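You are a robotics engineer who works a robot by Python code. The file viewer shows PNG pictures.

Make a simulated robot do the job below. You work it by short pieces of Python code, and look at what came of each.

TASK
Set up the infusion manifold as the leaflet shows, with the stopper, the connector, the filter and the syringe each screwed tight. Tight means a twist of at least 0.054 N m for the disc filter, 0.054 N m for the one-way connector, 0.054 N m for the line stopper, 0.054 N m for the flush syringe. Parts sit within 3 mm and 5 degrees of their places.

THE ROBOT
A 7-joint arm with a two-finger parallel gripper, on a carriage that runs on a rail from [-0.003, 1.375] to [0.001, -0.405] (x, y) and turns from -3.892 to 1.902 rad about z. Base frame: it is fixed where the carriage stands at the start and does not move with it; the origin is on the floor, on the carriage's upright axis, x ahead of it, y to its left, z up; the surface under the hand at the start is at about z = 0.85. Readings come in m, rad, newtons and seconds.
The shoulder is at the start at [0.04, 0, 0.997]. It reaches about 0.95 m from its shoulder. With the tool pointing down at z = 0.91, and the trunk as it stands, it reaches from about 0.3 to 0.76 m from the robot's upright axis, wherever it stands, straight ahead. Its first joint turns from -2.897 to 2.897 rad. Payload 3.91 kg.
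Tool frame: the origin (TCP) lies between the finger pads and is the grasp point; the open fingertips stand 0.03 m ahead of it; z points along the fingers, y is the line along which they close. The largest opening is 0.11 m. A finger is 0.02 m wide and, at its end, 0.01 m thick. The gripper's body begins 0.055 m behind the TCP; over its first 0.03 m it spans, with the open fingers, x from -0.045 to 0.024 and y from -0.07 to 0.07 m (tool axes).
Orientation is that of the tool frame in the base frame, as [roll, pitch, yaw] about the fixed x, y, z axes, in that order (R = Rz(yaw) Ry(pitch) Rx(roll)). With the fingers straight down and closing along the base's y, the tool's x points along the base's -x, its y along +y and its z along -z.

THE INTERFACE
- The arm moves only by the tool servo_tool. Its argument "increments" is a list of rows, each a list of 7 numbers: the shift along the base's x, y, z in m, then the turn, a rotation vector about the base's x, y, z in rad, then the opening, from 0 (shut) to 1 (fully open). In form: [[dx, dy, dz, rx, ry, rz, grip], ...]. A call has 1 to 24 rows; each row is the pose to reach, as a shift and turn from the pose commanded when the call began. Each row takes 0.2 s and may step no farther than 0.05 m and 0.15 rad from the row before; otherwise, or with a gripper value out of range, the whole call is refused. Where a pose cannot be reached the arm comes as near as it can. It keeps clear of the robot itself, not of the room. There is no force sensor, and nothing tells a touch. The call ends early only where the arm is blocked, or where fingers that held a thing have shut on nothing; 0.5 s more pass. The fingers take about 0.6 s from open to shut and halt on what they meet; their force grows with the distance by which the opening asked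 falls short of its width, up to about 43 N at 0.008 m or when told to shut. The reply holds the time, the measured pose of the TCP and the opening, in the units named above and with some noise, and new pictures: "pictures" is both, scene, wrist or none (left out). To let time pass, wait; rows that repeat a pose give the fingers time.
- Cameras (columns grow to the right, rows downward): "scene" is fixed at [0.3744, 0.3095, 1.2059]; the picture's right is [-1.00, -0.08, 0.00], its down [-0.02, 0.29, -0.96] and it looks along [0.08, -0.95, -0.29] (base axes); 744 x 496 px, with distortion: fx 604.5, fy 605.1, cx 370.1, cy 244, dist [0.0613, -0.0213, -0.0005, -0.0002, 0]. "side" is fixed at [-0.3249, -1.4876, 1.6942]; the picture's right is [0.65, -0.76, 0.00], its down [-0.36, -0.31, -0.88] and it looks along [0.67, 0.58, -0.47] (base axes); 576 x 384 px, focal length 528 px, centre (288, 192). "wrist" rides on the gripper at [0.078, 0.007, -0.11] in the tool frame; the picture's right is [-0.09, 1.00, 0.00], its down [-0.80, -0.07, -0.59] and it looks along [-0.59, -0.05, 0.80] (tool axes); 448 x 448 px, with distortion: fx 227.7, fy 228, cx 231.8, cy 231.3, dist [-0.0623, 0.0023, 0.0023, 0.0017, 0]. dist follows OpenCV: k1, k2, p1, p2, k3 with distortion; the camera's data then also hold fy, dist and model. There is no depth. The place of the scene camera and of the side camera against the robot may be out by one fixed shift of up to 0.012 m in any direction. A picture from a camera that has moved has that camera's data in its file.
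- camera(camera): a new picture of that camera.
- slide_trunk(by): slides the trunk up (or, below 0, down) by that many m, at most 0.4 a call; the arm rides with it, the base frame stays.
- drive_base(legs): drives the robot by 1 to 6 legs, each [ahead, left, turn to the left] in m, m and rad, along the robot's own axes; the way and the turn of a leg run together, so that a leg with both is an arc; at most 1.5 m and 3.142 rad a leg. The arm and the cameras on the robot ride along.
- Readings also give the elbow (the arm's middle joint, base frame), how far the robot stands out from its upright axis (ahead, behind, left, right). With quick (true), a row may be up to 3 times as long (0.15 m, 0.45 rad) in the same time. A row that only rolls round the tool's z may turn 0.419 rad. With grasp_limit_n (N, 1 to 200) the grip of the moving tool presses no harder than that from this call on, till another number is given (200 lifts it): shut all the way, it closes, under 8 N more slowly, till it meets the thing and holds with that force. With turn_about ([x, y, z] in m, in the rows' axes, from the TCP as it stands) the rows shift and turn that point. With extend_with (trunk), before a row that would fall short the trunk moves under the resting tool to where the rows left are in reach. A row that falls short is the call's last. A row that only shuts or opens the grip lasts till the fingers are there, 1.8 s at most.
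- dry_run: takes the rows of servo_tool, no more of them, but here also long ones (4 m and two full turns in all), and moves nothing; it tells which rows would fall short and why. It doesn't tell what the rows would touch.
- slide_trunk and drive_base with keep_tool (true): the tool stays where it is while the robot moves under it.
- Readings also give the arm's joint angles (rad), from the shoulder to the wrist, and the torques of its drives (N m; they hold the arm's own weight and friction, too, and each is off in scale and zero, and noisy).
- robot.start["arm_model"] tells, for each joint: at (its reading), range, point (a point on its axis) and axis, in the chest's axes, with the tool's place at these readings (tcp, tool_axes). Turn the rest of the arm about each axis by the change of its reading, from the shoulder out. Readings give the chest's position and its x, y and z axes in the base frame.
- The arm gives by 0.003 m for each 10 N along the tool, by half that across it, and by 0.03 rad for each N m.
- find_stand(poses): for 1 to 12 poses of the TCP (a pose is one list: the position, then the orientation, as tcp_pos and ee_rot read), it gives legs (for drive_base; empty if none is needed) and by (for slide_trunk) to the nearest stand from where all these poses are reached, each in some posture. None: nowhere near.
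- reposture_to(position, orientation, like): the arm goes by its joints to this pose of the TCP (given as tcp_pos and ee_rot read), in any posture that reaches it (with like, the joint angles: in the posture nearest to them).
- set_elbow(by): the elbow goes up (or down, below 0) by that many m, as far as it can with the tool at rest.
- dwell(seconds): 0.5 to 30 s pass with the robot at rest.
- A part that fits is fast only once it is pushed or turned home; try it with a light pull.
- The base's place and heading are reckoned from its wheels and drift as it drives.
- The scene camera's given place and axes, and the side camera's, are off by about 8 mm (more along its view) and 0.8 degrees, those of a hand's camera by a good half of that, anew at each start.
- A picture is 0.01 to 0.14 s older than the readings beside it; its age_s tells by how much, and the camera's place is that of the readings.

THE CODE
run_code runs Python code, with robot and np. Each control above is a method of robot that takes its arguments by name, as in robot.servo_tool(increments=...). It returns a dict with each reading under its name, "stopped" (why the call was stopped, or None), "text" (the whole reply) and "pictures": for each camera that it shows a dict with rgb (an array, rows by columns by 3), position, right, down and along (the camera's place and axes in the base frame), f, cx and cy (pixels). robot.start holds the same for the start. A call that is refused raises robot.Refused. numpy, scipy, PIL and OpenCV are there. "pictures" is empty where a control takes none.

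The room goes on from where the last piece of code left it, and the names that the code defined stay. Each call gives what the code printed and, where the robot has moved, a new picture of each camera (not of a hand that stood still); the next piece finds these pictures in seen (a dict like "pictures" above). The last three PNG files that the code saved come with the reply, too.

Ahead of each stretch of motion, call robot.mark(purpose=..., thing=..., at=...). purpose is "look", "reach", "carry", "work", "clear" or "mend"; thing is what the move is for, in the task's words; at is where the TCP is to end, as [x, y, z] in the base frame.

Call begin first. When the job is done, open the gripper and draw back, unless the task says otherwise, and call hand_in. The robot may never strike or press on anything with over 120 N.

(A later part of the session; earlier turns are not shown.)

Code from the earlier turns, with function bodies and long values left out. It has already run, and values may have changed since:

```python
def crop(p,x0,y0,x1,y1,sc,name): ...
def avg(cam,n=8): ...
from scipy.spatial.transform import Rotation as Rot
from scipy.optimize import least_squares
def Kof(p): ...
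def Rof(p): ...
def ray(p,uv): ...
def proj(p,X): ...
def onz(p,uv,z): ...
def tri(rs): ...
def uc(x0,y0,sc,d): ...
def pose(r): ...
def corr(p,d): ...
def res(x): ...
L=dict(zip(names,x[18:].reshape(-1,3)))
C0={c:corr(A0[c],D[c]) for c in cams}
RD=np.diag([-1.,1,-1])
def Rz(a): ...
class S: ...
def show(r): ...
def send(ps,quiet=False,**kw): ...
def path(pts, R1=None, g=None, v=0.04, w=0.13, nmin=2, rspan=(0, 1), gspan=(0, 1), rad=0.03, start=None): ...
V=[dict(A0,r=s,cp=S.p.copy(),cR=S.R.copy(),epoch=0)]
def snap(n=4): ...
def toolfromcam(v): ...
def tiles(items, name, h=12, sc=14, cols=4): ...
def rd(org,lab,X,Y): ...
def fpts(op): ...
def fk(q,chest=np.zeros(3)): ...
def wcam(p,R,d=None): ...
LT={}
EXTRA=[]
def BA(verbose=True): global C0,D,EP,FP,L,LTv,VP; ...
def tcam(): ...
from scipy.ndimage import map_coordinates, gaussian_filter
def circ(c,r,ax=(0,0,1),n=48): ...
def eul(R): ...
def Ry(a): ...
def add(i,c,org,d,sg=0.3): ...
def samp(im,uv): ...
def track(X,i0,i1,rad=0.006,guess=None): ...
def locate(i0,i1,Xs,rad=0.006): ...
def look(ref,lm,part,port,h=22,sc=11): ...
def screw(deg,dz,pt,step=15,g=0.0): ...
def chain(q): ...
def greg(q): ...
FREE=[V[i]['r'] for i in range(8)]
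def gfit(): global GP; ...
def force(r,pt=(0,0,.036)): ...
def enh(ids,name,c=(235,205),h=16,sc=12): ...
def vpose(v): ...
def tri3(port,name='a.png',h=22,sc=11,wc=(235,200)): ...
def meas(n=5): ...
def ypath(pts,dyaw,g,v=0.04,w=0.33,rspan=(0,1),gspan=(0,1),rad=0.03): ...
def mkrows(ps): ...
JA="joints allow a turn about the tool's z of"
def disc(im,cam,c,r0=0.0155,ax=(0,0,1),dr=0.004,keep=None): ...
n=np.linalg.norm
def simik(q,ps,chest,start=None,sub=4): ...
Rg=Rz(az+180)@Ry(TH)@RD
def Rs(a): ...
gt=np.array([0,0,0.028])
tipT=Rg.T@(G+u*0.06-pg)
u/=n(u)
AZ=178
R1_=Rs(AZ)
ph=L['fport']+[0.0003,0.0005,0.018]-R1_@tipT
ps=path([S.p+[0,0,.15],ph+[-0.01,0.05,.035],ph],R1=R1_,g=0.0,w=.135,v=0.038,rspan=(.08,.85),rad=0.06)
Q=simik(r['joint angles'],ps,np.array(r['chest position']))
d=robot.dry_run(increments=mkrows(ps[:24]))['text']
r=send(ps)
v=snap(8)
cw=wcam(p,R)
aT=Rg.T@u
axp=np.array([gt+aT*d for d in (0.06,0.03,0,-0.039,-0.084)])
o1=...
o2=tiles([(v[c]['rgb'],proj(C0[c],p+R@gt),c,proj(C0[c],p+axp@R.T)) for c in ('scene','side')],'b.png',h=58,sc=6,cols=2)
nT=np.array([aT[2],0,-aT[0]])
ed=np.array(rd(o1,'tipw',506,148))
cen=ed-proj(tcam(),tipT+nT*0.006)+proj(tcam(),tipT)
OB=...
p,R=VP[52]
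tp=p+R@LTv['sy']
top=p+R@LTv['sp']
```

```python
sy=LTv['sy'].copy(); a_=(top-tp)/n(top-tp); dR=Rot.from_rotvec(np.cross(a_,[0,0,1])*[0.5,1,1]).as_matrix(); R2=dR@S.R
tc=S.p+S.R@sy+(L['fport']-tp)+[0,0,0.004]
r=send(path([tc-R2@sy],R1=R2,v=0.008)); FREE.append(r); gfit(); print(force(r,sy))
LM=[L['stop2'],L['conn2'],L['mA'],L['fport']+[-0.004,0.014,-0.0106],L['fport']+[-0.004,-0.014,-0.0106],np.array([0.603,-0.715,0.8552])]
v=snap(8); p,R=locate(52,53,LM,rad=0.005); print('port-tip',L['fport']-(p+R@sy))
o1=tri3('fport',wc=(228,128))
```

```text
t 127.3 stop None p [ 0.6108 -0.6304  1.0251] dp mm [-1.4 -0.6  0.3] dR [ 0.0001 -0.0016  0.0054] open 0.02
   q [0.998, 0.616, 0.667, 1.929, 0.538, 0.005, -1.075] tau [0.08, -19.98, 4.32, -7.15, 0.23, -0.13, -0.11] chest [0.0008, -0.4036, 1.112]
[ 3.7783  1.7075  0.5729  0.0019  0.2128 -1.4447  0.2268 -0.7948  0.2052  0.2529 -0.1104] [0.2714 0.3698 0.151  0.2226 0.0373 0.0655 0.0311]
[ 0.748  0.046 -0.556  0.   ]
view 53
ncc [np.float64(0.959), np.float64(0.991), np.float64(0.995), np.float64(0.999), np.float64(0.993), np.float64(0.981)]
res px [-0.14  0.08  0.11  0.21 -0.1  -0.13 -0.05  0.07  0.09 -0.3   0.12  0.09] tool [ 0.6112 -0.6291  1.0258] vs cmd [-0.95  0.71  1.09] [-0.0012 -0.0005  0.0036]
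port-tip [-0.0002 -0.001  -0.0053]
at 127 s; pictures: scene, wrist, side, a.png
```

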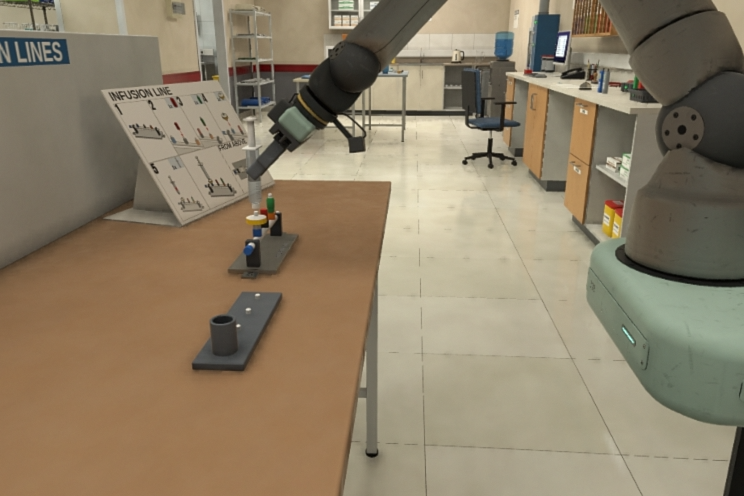

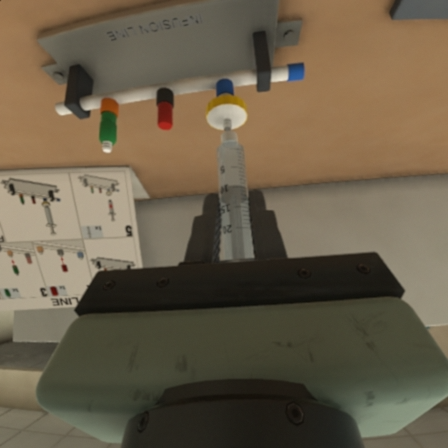

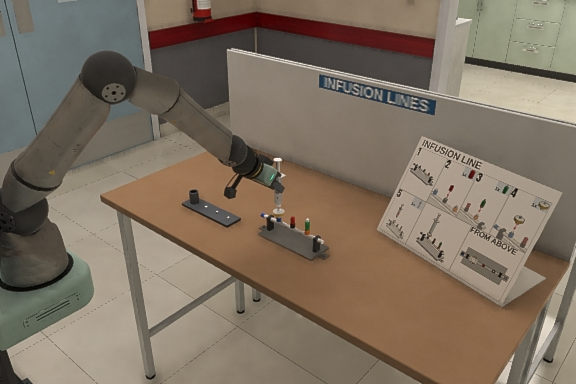

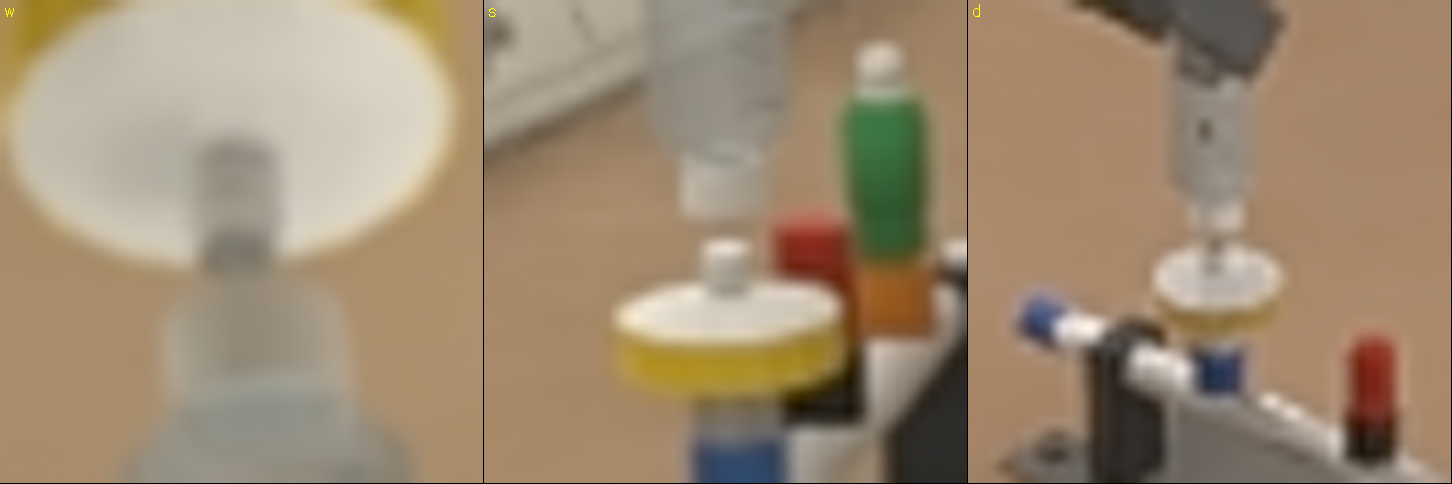

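```python
e=L['fport']-(p+R@sy)
robot.mark(purpose='work',thing='flush syringe',at=list(map(float,S.p+e-[0,0,0.002])))
q=S.p+e*[1,1,0]+[-0.0001,0,-0.003]
r=send(path([q],v=0.003),quiet=True)
v=snap(8); p,R=locate(53,54,LM,rad=0.005); e=L['fport']-(p+R@sy); print('port-tip',e)
assert np.abs(e[:2]).max()<0.0009
r=send(path([S.p+e*[.7,.7,1]-[0,0,0.0013+0.0018]],v=0.003)); print(force(r,sy))
v=snap(8); p,R=locate(54,55,LM,rad=0.005); print('port-tip',L['fport']-(p+R@sy))
o1=tri3('fport',wc=(228,132))
```

```text
view 54
ncc [np.float64(0.921), np.float64(0.995), np.float64(0.982), np.float64(0.999), np.float64(0.994), np.float64(0.973)]
res px [ 0.27  0.18  0.1   0.06 -0.12 -0.17 -0.09  0.   -0.08 -0.17 -0.03  0.11] tool [ 0.6119 -0.6299  1.0229] vs cmd [0.07 0.96 1.19] [-0.0014  0.0005  0.0021]
port-tip [-0.0008 -0.0002 -0.0024]
t 128.9 stop None p [ 0.611  -0.6311  1.0169] dp mm [-0.2 -0.1  0.6] dR [ 0.0022 -0.0027  0.0055] open 0.02
   q [1.009, 0.639, 0.679, 1.929, 0.529, -0.01, -1.08] tau [0.0, -19.1, 4.16, -6.17, 0.07, -0.02, -0.21] chest [0.0008, -0.4037, 1.112]
[ 1.375 -0.212 -2.937 -0.135]
view 55
ncc [np.float64(0.971), np.float64(0.997), np.float64(0.983), np.float64(0.999), np.float64(0.993), np.float64(0.981)]
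res px [-0.04 -0.12 -0.08 -0.09  0.12  0.31  0.06  0.04  0.07  0.21 -0.1  -0.33] tool [ 0.611  -0.6306  1.0181] vs cmd [-0.22  0.44  1.81] [ 0.0027 -0.0018  0.0066]
port-tip [-0.0001  0.      0.0024]
at 129 s; pictures: scene, wrist, side, a.png
```

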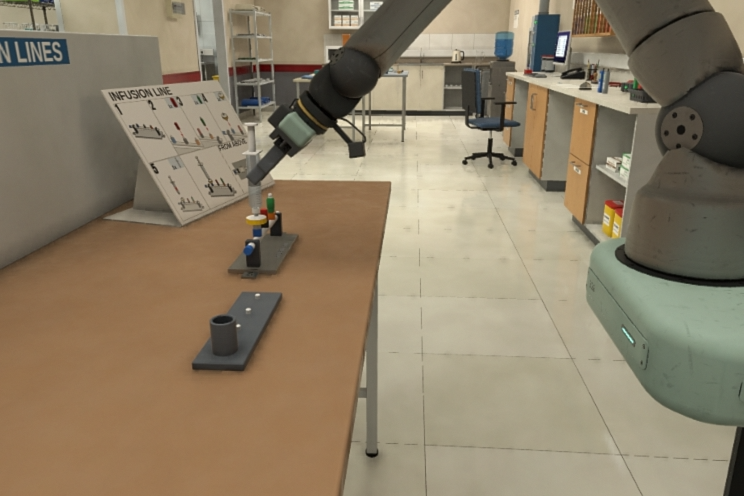

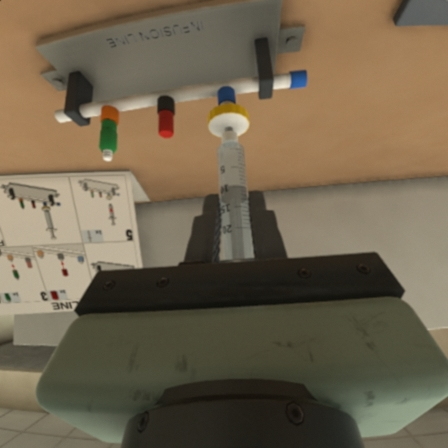

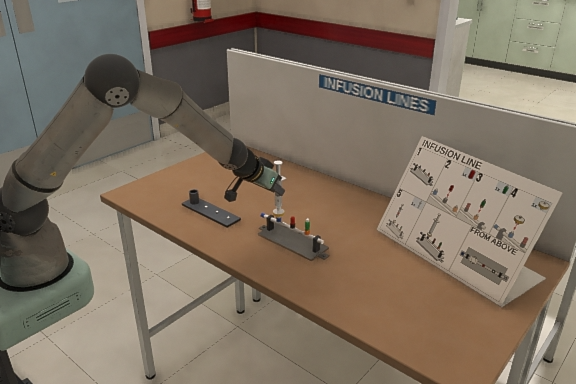

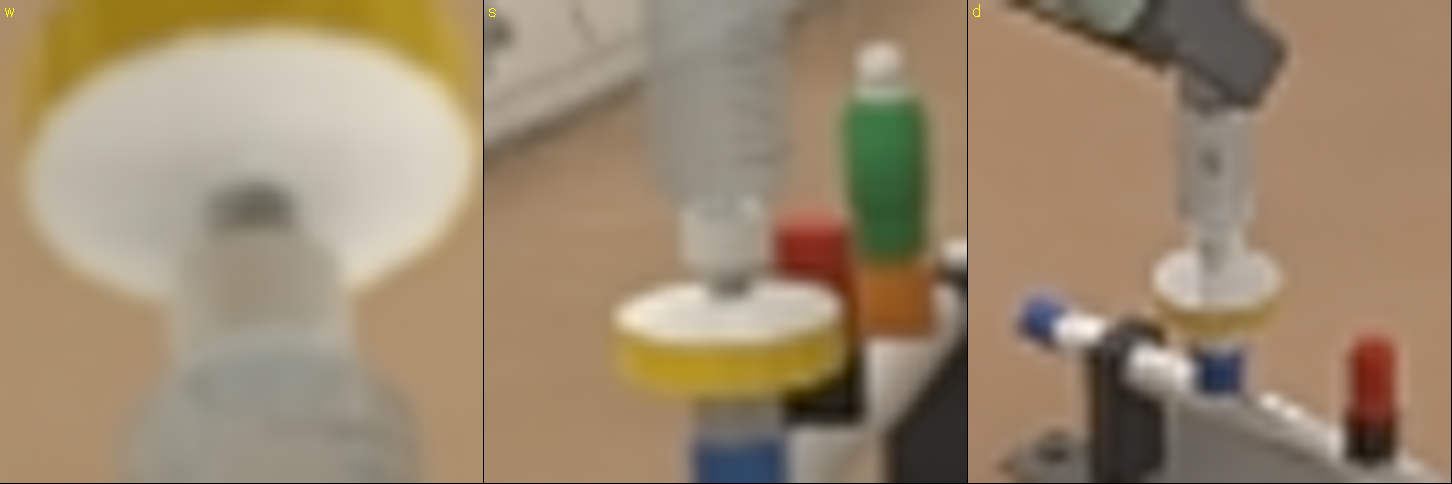

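```python
def wrench(r,pt):
    q=r['joint angles']; ax,pts,tcp,R=chain(q); d=np.array(r['joint torques'])-greg(q)@GP; X=tcp+R@np.array(pt)
    J=np.c_[np.cross(ax,X-pts),ax]; W=1/np.array([.27,.35,.15,.22,.04,.065,.03])
    A=np.r_[J*W[:,None],np.diag([.1,.1,.1,4,4,6])]
    return np.round(np.linalg.lstsq(A,np.r_[d*W,np.zeros(6)],rcond=None)[0],3)
print(wrench(r,sy))
ps=[(S.p-[0,0,0.0007],S.R,0.0)]+[(p-[0,0,0.0007],R,g) for p,R,g in screw(38,-0.0003,sy,step=4)]
d=robot.dry_run(increments=mkrows(screw(115,-0.001,sy,step=5)))['text']; print(d)
r=send(ps); print(wrench(r,sy)); tot=38
v=snap(); o1=tri3('fport',wc=(228,132))
```

```text
[ 1.059  0.042 -2.83  -0.083 -0.027  0.075]
every row is in reach
t 131.4 stop None p [ 0.615  -0.619   1.0184] dp mm [-1.5 -0.9  3.1] dR [-0.0003 -0.0018  0.0064] open 0.02
   q [0.442, 0.543, 0.232, 1.934, 1.379, -0.401, -1.121] tau [0.9, -17.29, 1.39, -4.82, 0.14, 0.35, -0.09] chest [0.0007, -0.4033, 1.1125]
[ 0.54  -0.359 -6.714 -0.059 -0.213  0.084]
view 56
at 131 s; pictures: scene, wrist, side, a.png
```

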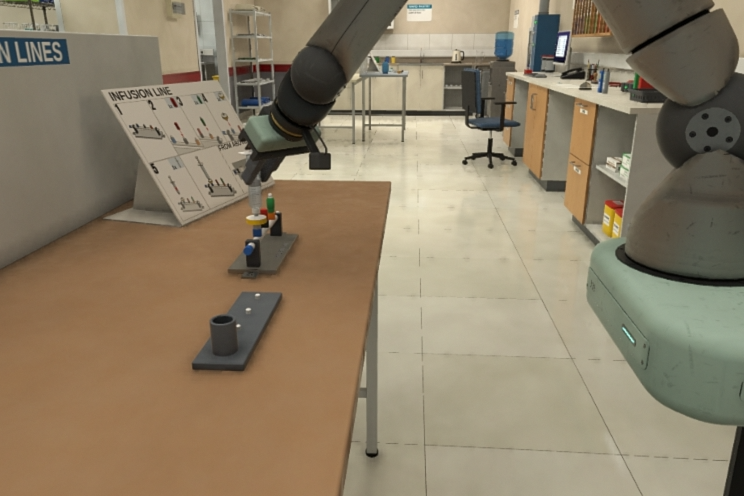

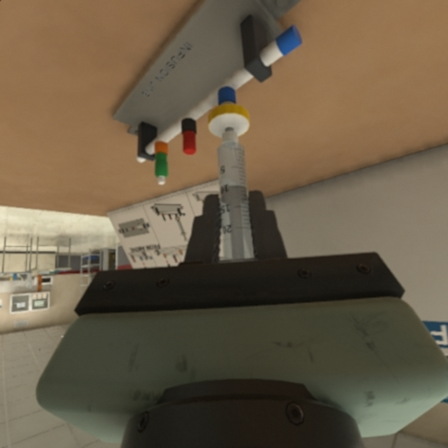

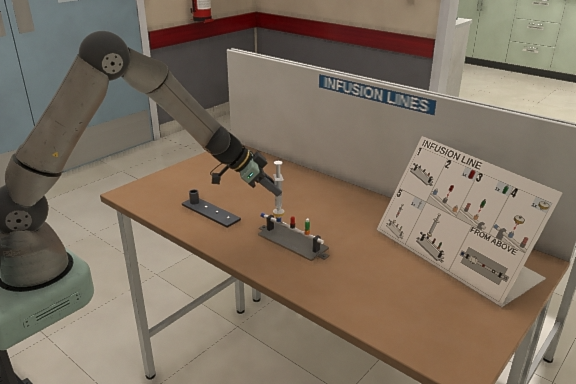

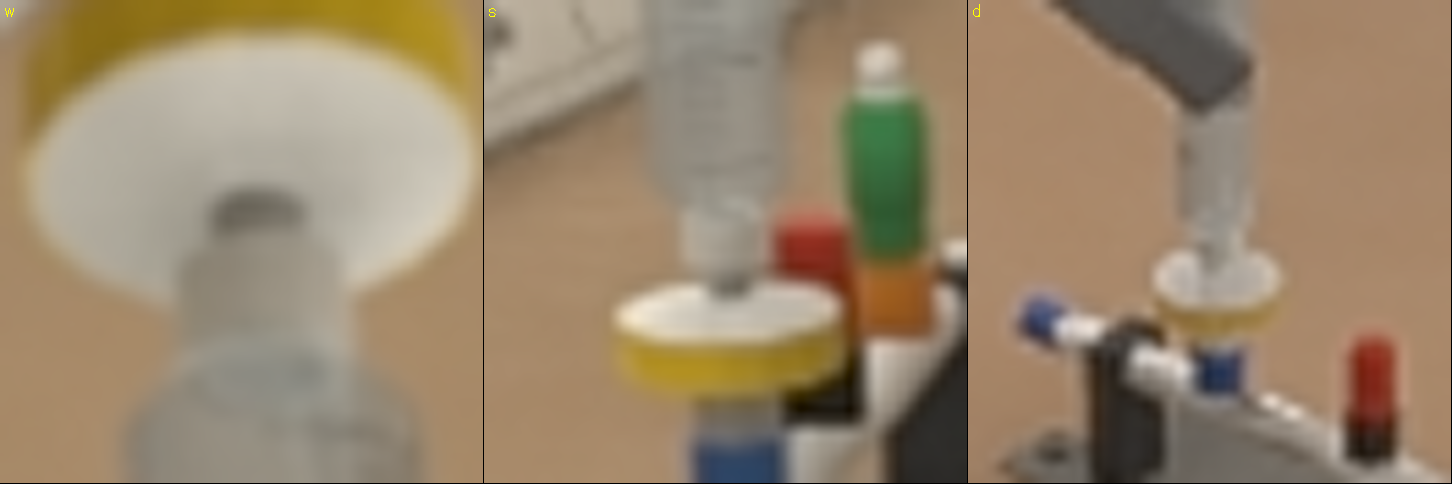

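```python
r=send(screw(40,0.0,sy,step=4)); print(wrench(r,sy)); w_=wrench(r,sy)
assert np.abs(w_[:2]).max()<5 and w_[2]>-10
r=send(screw(37,-0.0002,sy,step=4)); w_=wrench(r,sy); print(w_); tot=115
v=snap(8); o1=tri3('fport',wc=(228,132))
```

```text
t 133.7 stop None p [ 0.6275 -0.612   1.0156] dp mm [-1.8 -1.   0.3] dR [0.0018 0.0039 0.0002] open 0.02
   q [0.283, 0.717, 0.244, 1.606, 1.955, -0.997, -1.087] tau [-1.49, -22.52, 2.96, -6.67, 0.17, 0.8, -0.12] chest [0.0007, -0.4038, 1.1125]
[ 1.515  2.066 -3.428  0.046  0.082  0.047]
t 136.0 stop None p [ 0.6403 -0.6135  1.0166] dp mm [-2.5 -0.2  1.5] dR [-0.0003  0.0007  0.0009] open 0.02
   q [0.223, 0.976, 0.213, 1.089, 2.262, -1.517, -0.93] tau [-0.25, -26.27, 2.04, -7.92, 0.0, 0.68, -0.08] chest [0.0005, -0.4036, 1.1125]
[ 2.654  0.186 -3.606  0.081  0.129 -0.06 ]
view 57
at 136 s; pictures: scene, wrist, side, a.png
```

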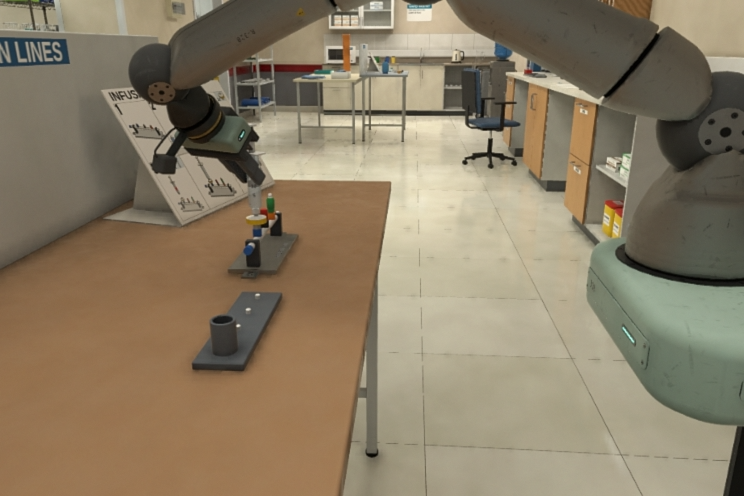

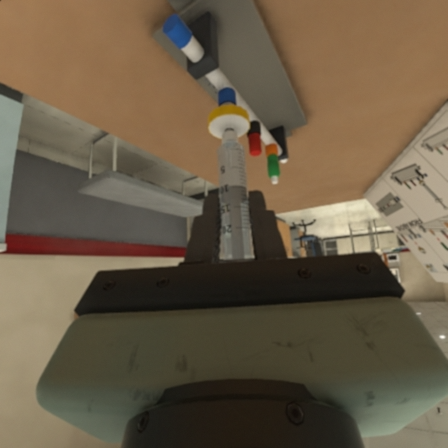

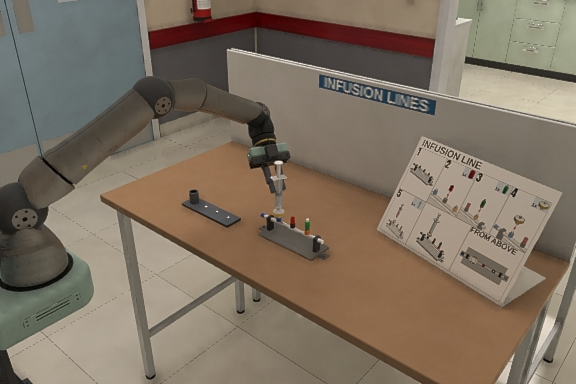

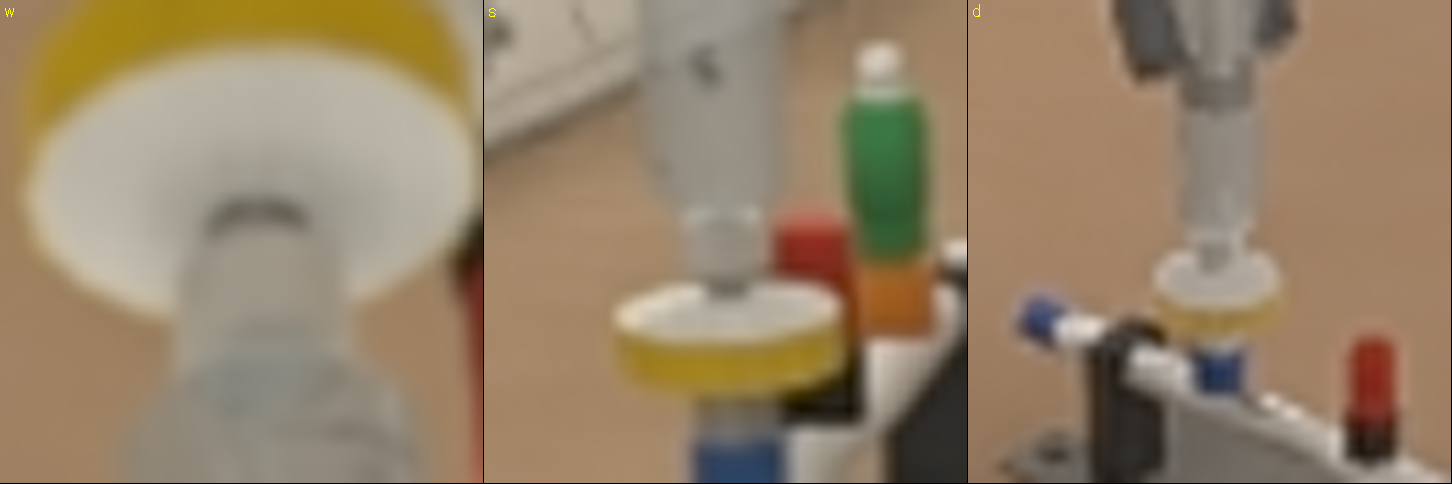

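```python
r=send([(S.p+[-0.0005,0,0.0016],S.R,0.0)]); print('pull',wrench(r,sy))
v=snap(8); o1=tri3('fport',wc=(228,132))
c0=S.p+S.R@gt; print(c0, S.p+S.R@sy)
def trans(y1,t0,t1,N=24,g=0.062):
    out=[]; c1=np.r_[L['fport'][:2]+[0.0004,0.0005],0.9378+0.099-0.008]
    wt=np.ones(N); wt[[0,-1]]=0.5
    for t in np.cumsum(wt)/wt.sum():
        s_=np.clip((t-t0)/(t1-t0),0,1); s_=s_*s_*(3-2*s_)
        R=Rz(-117+(y1+117)*t)@Ry(-44.5*(1-s_))@RD; c=c0+(c1-c0)*np.array([min(1,t*3),min(1,t*3),s_])
        out.append((c-R@gt,R,g))
    return out
for t0,t1 in ((0,0.6),(0,1),(0.2,0.7),(0.3,0.8),(0.4,0.9),(0.5,1),(0.35,0.65)):
    Q=simik(r['joint angles'],trans(63,t0,t1),np.array(r['chest position'])); print(t0,t1,np.round(Q[-1],2),np.round(np.abs(np.diff(Q,axis=0)).max(0),2),'j5 max',Q[:,4].max())
```

```text
t 136.4 stop None p [ 0.6403 -0.6136  1.0166] dp mm [-2.  -0.3 -0.1] dR [0.001 0.001 0.001] open 0.02
   q [0.223, 0.974, 0.213, 1.091, 2.262, -1.515, -0.93] tau [-0.22, -29.93, 2.04, -9.05, -0.37, 0.03, -0.13] chest [0.0007, -0.4037, 1.1124]
pull [ 1.617  0.858  2.087  0.264  0.011 -0.039]
view 58
[ 0.6334 -0.6308  0.9967] [ 0.6321 -0.6322  0.9373]
0 0.6 [ 0.89  1.01  1.09  1.21  2.27 -1.39 -4.13] [0.09 0.07 0.09 0.12 0.08 0.12 0.22] j5 max 2.489548426742895
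0 1 [ 0.9   1.01  1.11  1.21  2.26 -1.4  -4.13] [0.1  0.06 0.1  0.12 0.07 0.11 0.23] j5 max 2.398363349008458
0.2 0.7 [ 0.89  1.    1.09  1.21  2.28 -1.39 -4.13] [0.13 0.06 0.13 0.12 0.15 0.14 0.32] j5 max 2.4539958646542828
0.3 0.8 [ 0.89  1.01  1.1   1.21  2.27 -1.4  -4.13] [0.17 0.08 0.19 0.12 0.21 0.17 0.38] j5 max 2.413061019542674
0.4 0.9 [ 0.9   1.03  1.13  1.21  2.24 -1.41 -4.12] [0.29 0.1  0.33 0.12 0.38 0.19 0.61] j5 max 2.362699847313618
0.5 1 [ 0.33  0.75 -0.05  1.21  0.04  1.18 -1.49] [0.1  0.06 0.15 0.12 0.22 0.21 0.11] j5 max 2.2334457463001898
0.35 0.65 [ 0.89  1.    1.08  1.21  2.29 -1.39 -4.14] [0.21 0.1  0.22 0.17 0.35 0.25 0.54] j5 max 2.4661204254753564
at 136 s; pictures: scene, wrist, side, a.png
```

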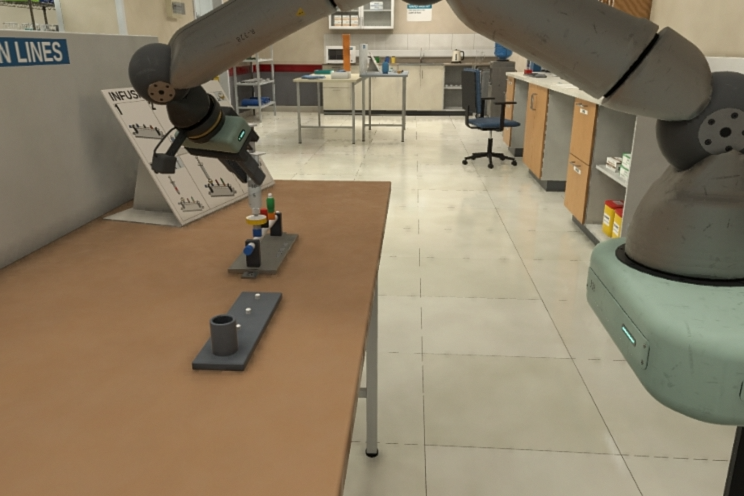

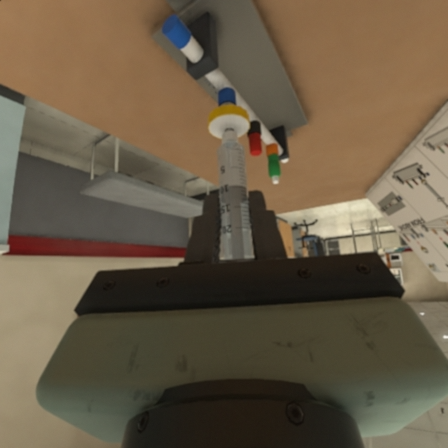

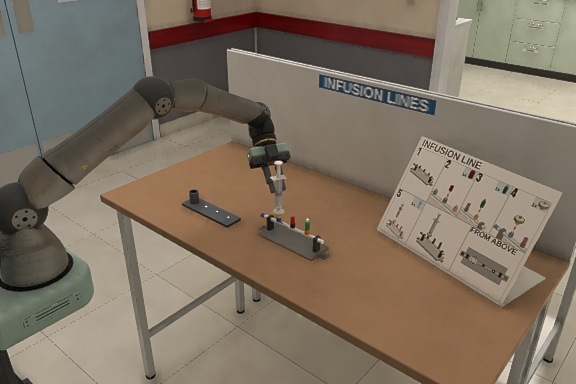

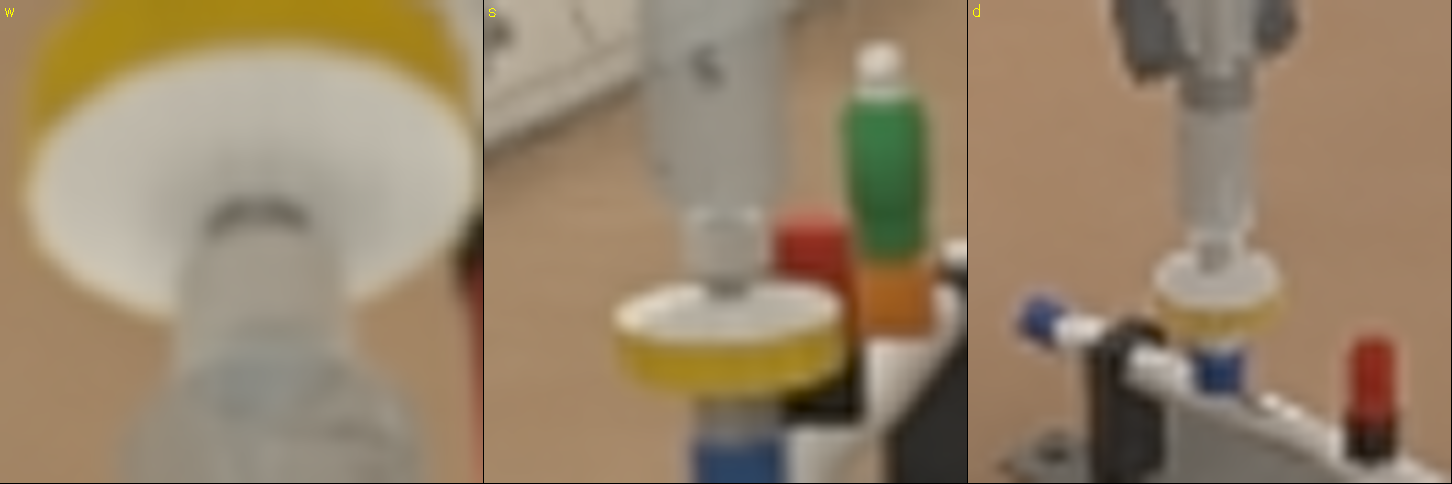

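```python
q=S.p+[-0.0003,0,-0.0005]
r=send([(q,S.R,0.0),(q,S.R,0.03)]); FREE.append(r); print(wrench(r,sy))
v=snap(8); c0=S.p+S.R@gt
ps=trans(-27,0.0,1.0,N=15); ps=[(p,R,min(0.062,0.03+0.016*(i+1))) for i,(p,R,g) in enumerate(ps)]
Q=simik(r['joint angles'],ps,np.array(r['chest position'])); print(np.round(Q[-1],2),np.round(np.abs(np.diff(Q,axis=0)).max(0),2),Q[:,4].max())
print(max(Rot.from_matrix(a[1]@b[1].T).magnitude() for a,b in zip(ps,ps[1:])))
print(robot.dry_run(increments=mkrows(ps+[(ps[-1][0],Rz(-a)@ps[-1][1],0.062) for a in (60,120,180,240,300,320)]))['text'])
axw=L['fport']+np.outer([-0.0034,0.0956,0.1406],[0,0,1])
o2=tiles([(v[c]['rgb'],proj(C0[c],axw.mean(0)),c,proj(C0[c],axw)) for c in ('scene','side')],'b.png',h=58,sc=6,cols=2)
```

```text
t 137.2 stop None p [ 0.6418 -0.612   1.0167] dp mm [-0.2  1.3  0.5] dR [ 0.0029  0.0025 -0.0021] open 0.03
   q [0.223, 0.976, 0.213, 1.082, 2.264, -1.52, -0.934] tau [0.55, -28.34, 1.0, -8.04, -0.41, -0.11, -0.13] chest [0.0008, -0.4036, 1.1125]
[ 0.305 -0.632 -0.429  0.143  0.02  -0.024]
view 59
[ 0.79  0.89  0.82  1.21  2.51 -1.29 -2.67] [0.08 0.06 0.07 0.1  0.07 0.1  0.19] 2.522069214529726
0.13958047660049439
every row is in reach
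at 137 s; pictures: scene, wrist, side, b.png
```

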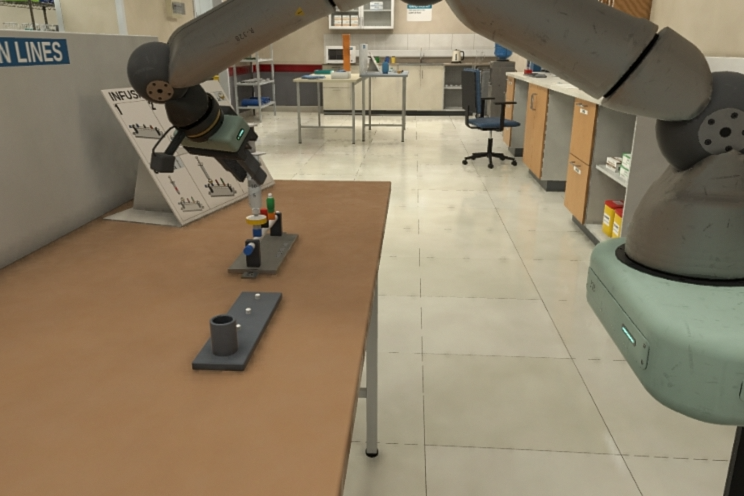

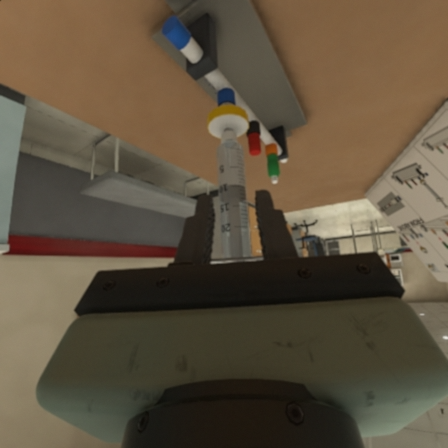

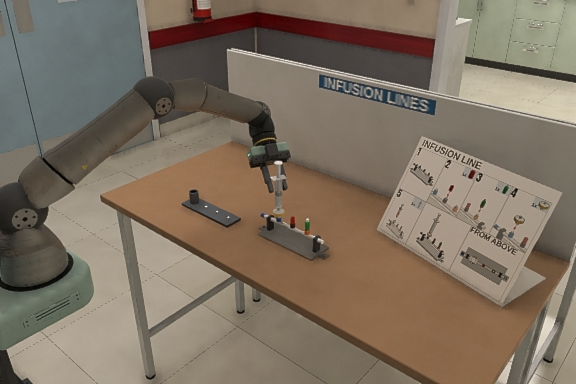

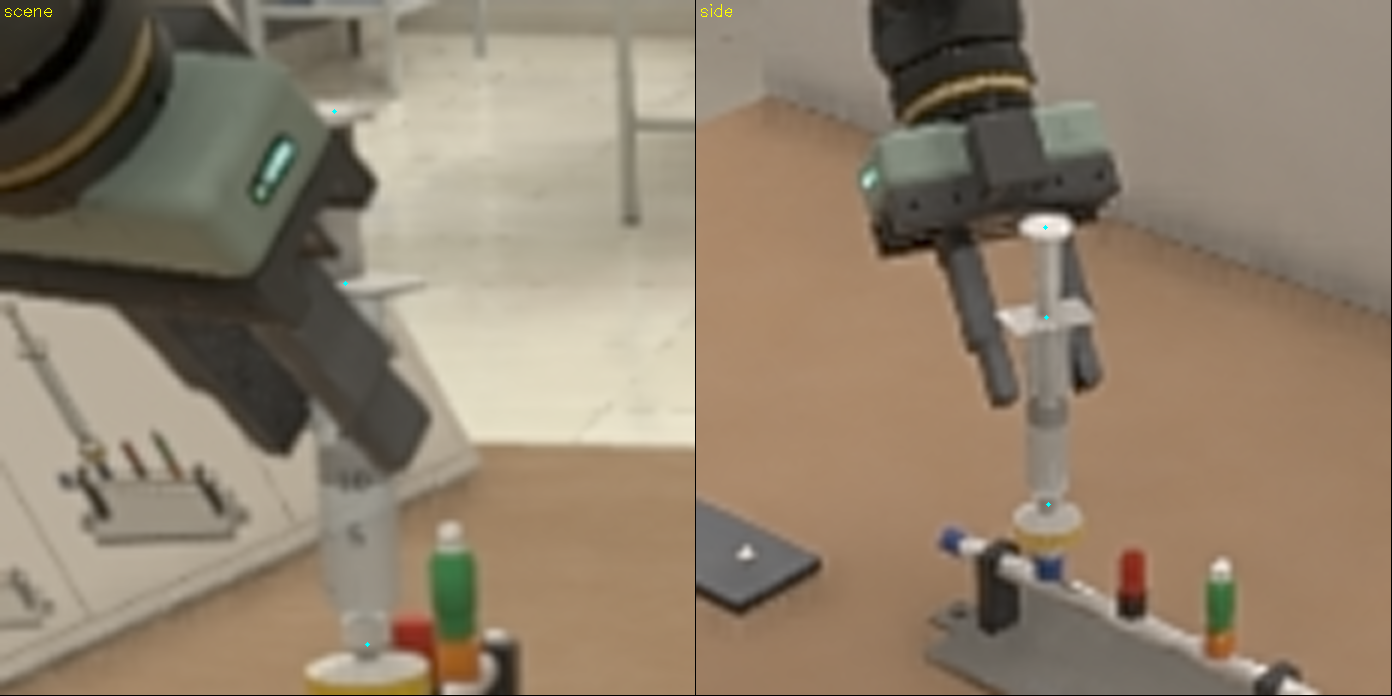

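```python
robot.mark(purpose='reach',thing='flush syringe',at=list(map(float,ps[-1][0])))
ps[-1]=(ps[-1][0],ps[-1][1],0.046); ps[-2]=(ps[-2][0],ps[-2][1],0.055)
r=send(ps); FREE.append(r); gfit(); print(force(r),r.get(JA))
v=snap(8); p,R=vpose(v); cw=wcam(p,R)
def flc(azl,z,c=None): 
    c=L['fport'] if c is None else c
    return np.array([np.r_[c[:2],z]+Rz(azl)@[sx*.02,sy_*.0115,0] for sx,sy_ in ((1,1),(1,-1),(-1,-1),(-1,1))])
mk=np.r_[flc(153,1.038),axw]
o1=tiles([(v['wrist']['rgb'],(235,215),'w',proj(cw,mk))],'a.png',h=56,sc=9,cols=1)
o2=tiles([(v[c]['rgb'],proj(C0[c],axw[1]),c,proj(C0[c],mk)) for c in ('scene','side')],'b.png',h=35,sc=10,cols=2)
```

```text
t 140.6 stop None p [ 0.632  -0.6316  1.0575] dp mm [-0.8 -0.7  0.7] dR [0.0046 0.0011 0.0036] open 0.0457
   q [0.834, 0.927, 0.922, 1.211, 2.429, -1.33, -2.637] tau [-0.51, -26.41, 6.3, -6.98, 0.15, 0.2, -0.09] chest [0.0008, -0.4038, 1.1123]
[ 3.7777  1.7233  0.555   0.0018  0.2003 -1.4684  0.2205 -0.8081  0.2029  0.2548 -0.1103] [0.2988 0.3754 0.148  0.2165 0.037  0.0676 0.0305]
[-0.071  0.046  0.669  0.012] [5.76, -0.524]
view 60
at 141 s; pictures: scene, wrist, side, a.png, b.png
```

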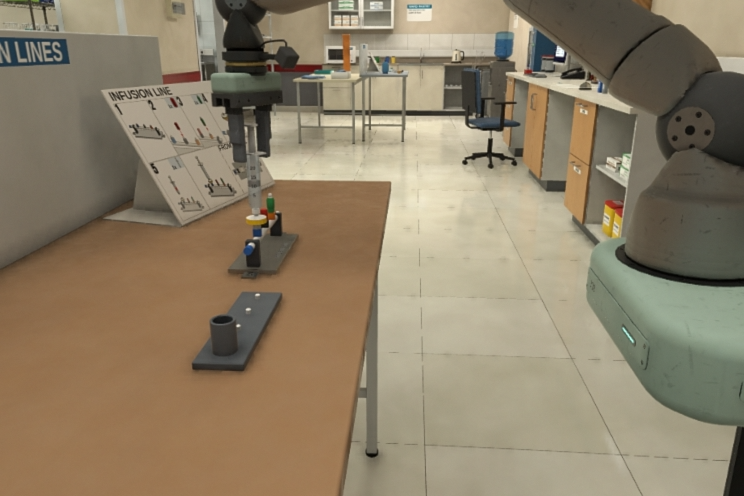

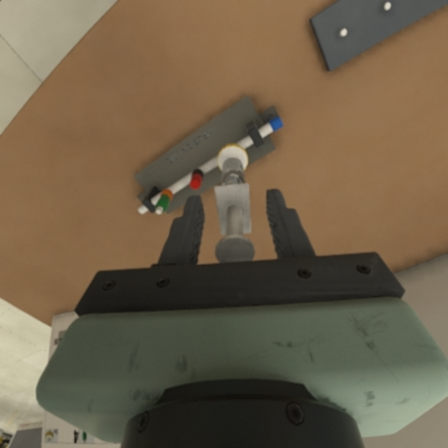

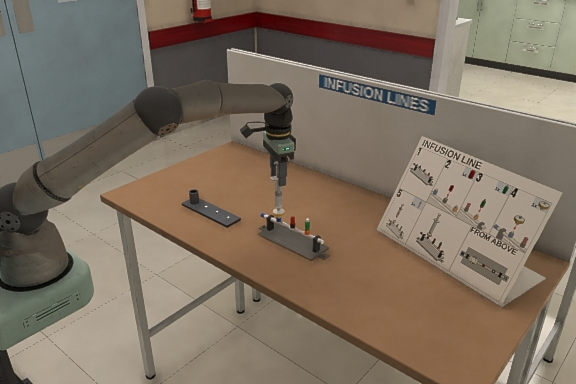

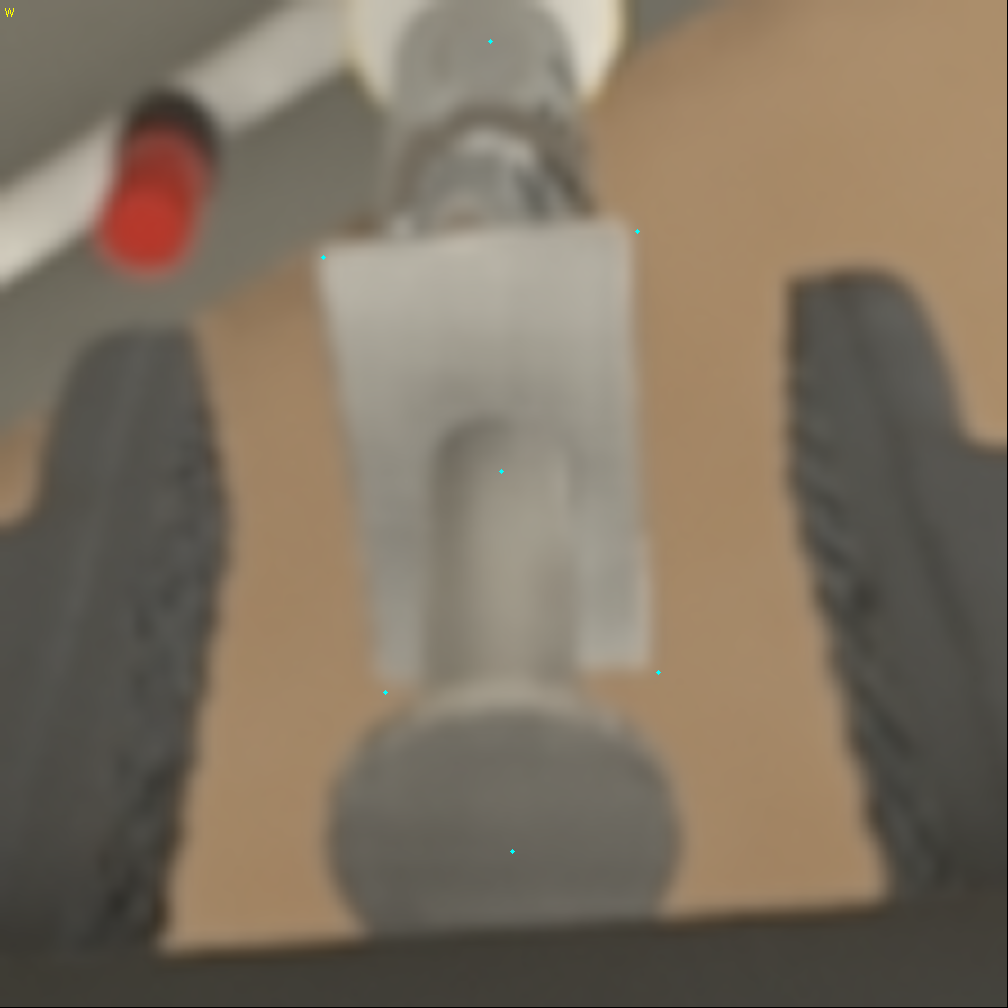

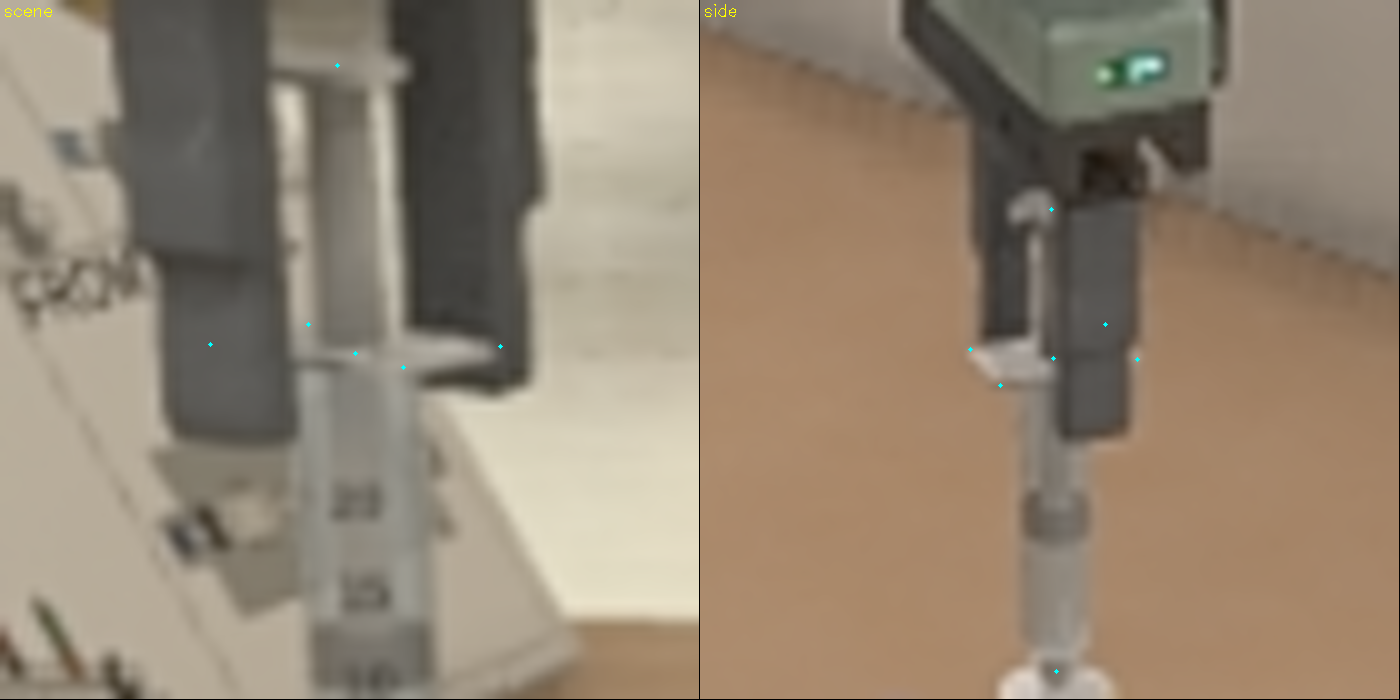

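```python
def fitfl(uvs,z0):
    def f(x):
        P_=np.array([x[:3]+Rz(np.degrees(x[3]))@[a*.0201,b*.0114,0] for a,b in ((1,-1),(1,1),(-1,1),(-1,-1))])
        return np.r_[(proj(tcam(),P_)-uvs).ravel()/.3,(x[2]-z0)/.0007]
    so=least_squares(f,[0,0,z0,0],x_scale=[1e-3,1e-3,1e-3,.02]); return so.x
e=fitfl(np.array([rd(o1,'w',*a) for a in ((316,258),(632,230),(651,666),(380,687))]),p[2]-1.0378); print(e)
robot.mark(purpose='work',thing='flush syringe',at=list(map(float,S.p-[0,0,0.003])))
q=S.p+S.R@[e[0]*0.5,e[1],0]; pt=np.array([e[0]*0.5,0,0.02])
r=send([(q,S.R,0.036),(q,S.R,0.0)],grasp_limit_n=10); f=force(r,pt); print(f); v=snap()
for k in range(3):
    if np.abs(f[:3]).max()>6 or f[3]>0.08 or r['stopped']: break
    r=send(screw(100,np.r_[-f[:2]*0.00015,-0.0008-f[2]*0.00015],pt,step=12.5)); f=force(r,pt); tot+=100; print(tot,f,r.get(JA))
v=snap(); o1=tri3('fport',h=36,sc=6,wc=(235,210))
```

```text
[-0.0004 -0.0005  0.02    0.0011]
t 142.6 stop None p [ 0.6322 -0.6319  1.0578] dp mm [-0.5 -0.5  1. ] dR [0.0028 0.002  0.0036] open 0.0222
   q [0.833, 0.927, 0.922, 1.208, 2.429, -1.332, -2.639] tau [0.16, -25.68, 6.27, -6.84, 0.19, 0.27, -0.1] chest [0.0008, -0.4036, 1.1123]
[ 0.126  0.008 -0.273  0.008]
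view 61
t 144.7 stop None p [ 0.631  -0.6321  1.0574] dp mm [-2.  -0.7  1.4] dR [-0.0018  0.0009 -0.005 ] open 0.0222
   q [0.777, 0.878, 0.787, 1.21, 2.536, -1.286, -0.942] tau [-0.8, -25.31, 5.69, -7.81, 0.27, 0.96, -0.14] chest [0.0007, -0.4036, 1.112]
215 [ 3.159  0.2   -1.365 -0.027] [4.014, -2.269]
t 146.7 stop None p [ 0.6328 -0.6316  1.0567] dp mm [0.3 0.1 1.3] dR [-0.0017  0.0033 -0.0027] open 0.0222
   q [0.778, 0.878, 0.791, 1.213, 2.532, -1.285, 0.805] tau [-0.4, -26.17, 5.44, -7.36, 0.26, 0.42, -0.11] chest [0.0007, -0.4035, 1.1121]
315 [0.666 0.24  0.01  0.   ] [2.269, -4.014]
t 148.6 stop None p [ 0.6312 -0.6324  1.0563] dp mm [-0.9 -0.7  1.7] dR [ 0.     -0.0012  0.0006] open 0.0222
   q [0.747, 0.853, 0.716, 1.218, 2.597, -1.257, 2.513] tau [-0.36, -26.08, 4.99, -7.43, 0.27, 0.27, -0.13] chest [0.0008, -0.4036, 1.1127]
415 [ 0.045  0.386  0.054 -0.021] [0.524, -5.76]
view 62
at 149 s; pictures: scene, wrist, side, a.png
```

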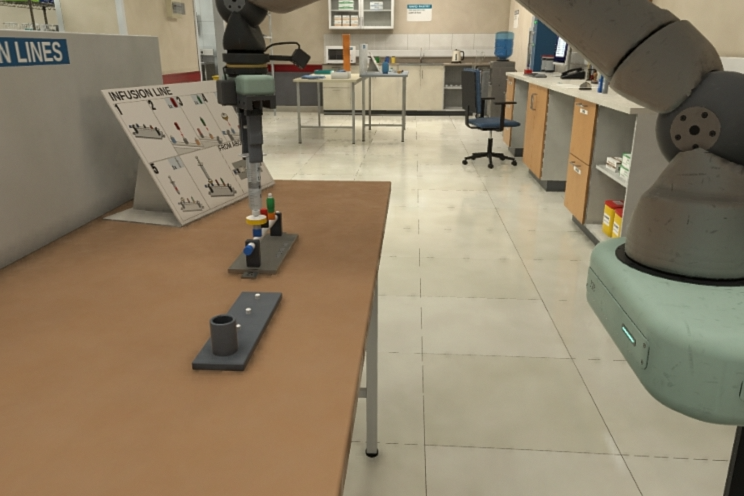

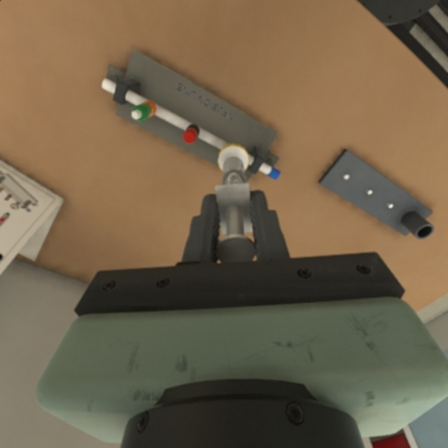

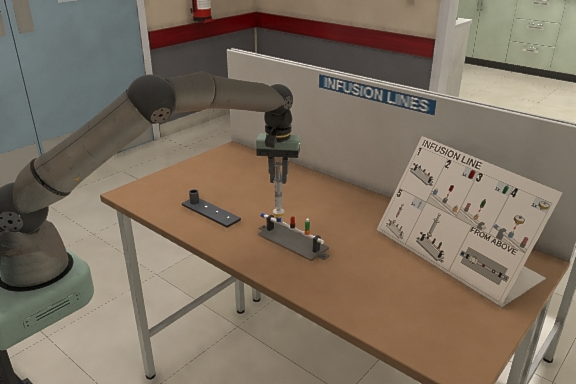

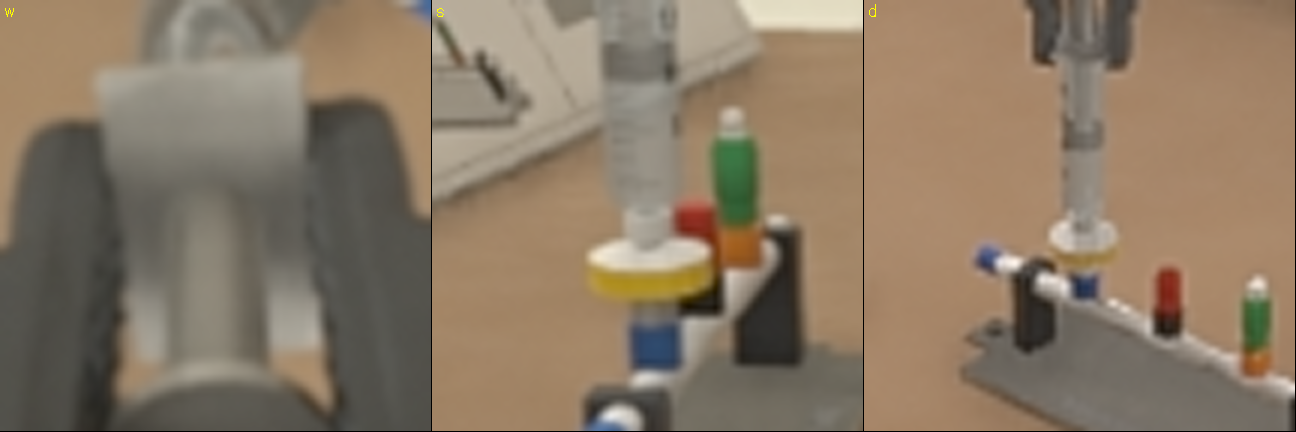

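```python
r=send([(S.p,S.R,0.058)],quiet=True); FREE.append(r); assert r['opening']>0.054
ps=screw(-180,0,pt,step=22.5,g=0.058)
r=send(ps); FREE.append(r); gfit(); v=snap(8)
# flange centre in the tool frame, by matching its near corners with the first grip's picture
a=V[60]['wrist']['rgb'][...,2]; b=v['wrist']['rgb'][...,2]
def edges(im):
    ys=np.linspace(-.016,.016,321); out=[]
    for x_ in (0.016,0.012,0.008):
        pr=gaussian_filter(samp(im,proj(tcam(),np.c_[np.full_like(ys,x_),ys,np.full_like(ys,.02)])),(5,0)); ch=pr[:,2]/pr[:,0]; g=np.gradient(ch)
        out.append((ys[np.argmax(g[:110])]+ys[210+np.argmin(g[210:])])/2)
    return np.array(out)
e60,e61,eN=edges(V[60]['wrist']['rgb']),edges(V[61]['wrist']['rgb']),edges(v['wrist']['rgb']); print(e60,eN)
ey=float(np.median(eN)-np.median(e60)-0.0005); assert abs(ey)<0.0015
q=S.p+S.R@[0,ey,0]
r=send([(q,S.R,0.04),(q,S.R,0.0)]); f=force(r,pt); print(f)
for dg in (85,15,10,7,6):
    if np.abs(f[:3]).max()>6 or f[3]>0.115 or r['stopped']: break
    r=send(screw(dg,np.r_[-f[:2]*0.0001,-0.000008*dg-f[2]*0.00015],pt,step=12.5 if dg>20 else 5),quiet=True); f=force(r,pt); tot+=dg; print(tot,f,r['opening'],r.get(JA))
v=snap(); o1=tri3('fport',h=36,sc=6,wc=(235,210))
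```

```text
t 151.6 stop None p [ 0.6314 -0.6312  1.0544] dp mm [-1.   0.3 -0.2] dR [-0.0049 -0.0008  0.006 ] open 0.0583
   q [0.932, 1.073, 1.227, 1.222, 2.15, -1.456, -0.421] tau [0.52, -25.3, 8.02, -5.04, 0.19, 0.34, -0.08] chest [-0.0002, -0.403, 1.111]
[ 3.7479  1.7297  0.5528  0.0038  0.2127 -1.4869  0.223  -0.7835  0.2029  0.2572 -0.1106] [0.295  0.3904 0.1458 0.2157 0.0361 0.0668 0.0308]
view 63
[-0.0006 -0.0007 -0.0006] [0.0007 0.0007 0.0007]
t 154.3 stop None p [ 0.6317 -0.6324  1.0539] dp mm [-1.2 -0.2 -0.7] dR [-0.0033  0.0003  0.    ] open 0.0224
   q [0.93, 1.075, 1.225, 1.216, 2.152, -1.457, -0.419] tau [0.54, -26.1, 8.11, -5.06, 0.1, 0.36, -0.11] chest [-0.0001, -0.4031, 1.111]
[ 0.377 -0.326  0.013 -0.002]
500 [ 0.397  0.198 -0.445  0.006] 0.0223 [2.269, -4.189]
515 [ 0.396 -0.015  0.586  0.024] 0.0223 [1.92, -4.363]
525 [0.167 0.377 0.097 0.054] 0.0223 [1.745, -4.538]
532 [ 0.392 -2.188 -0.     0.005] 0.0223 [1.745, -4.712]
538 [ 0.05  -1.488 -0.153  0.111] 0.0223 [1.571, -4.712]
view 64
at 160 s; pictures: scene, wrist, side, a.png
```

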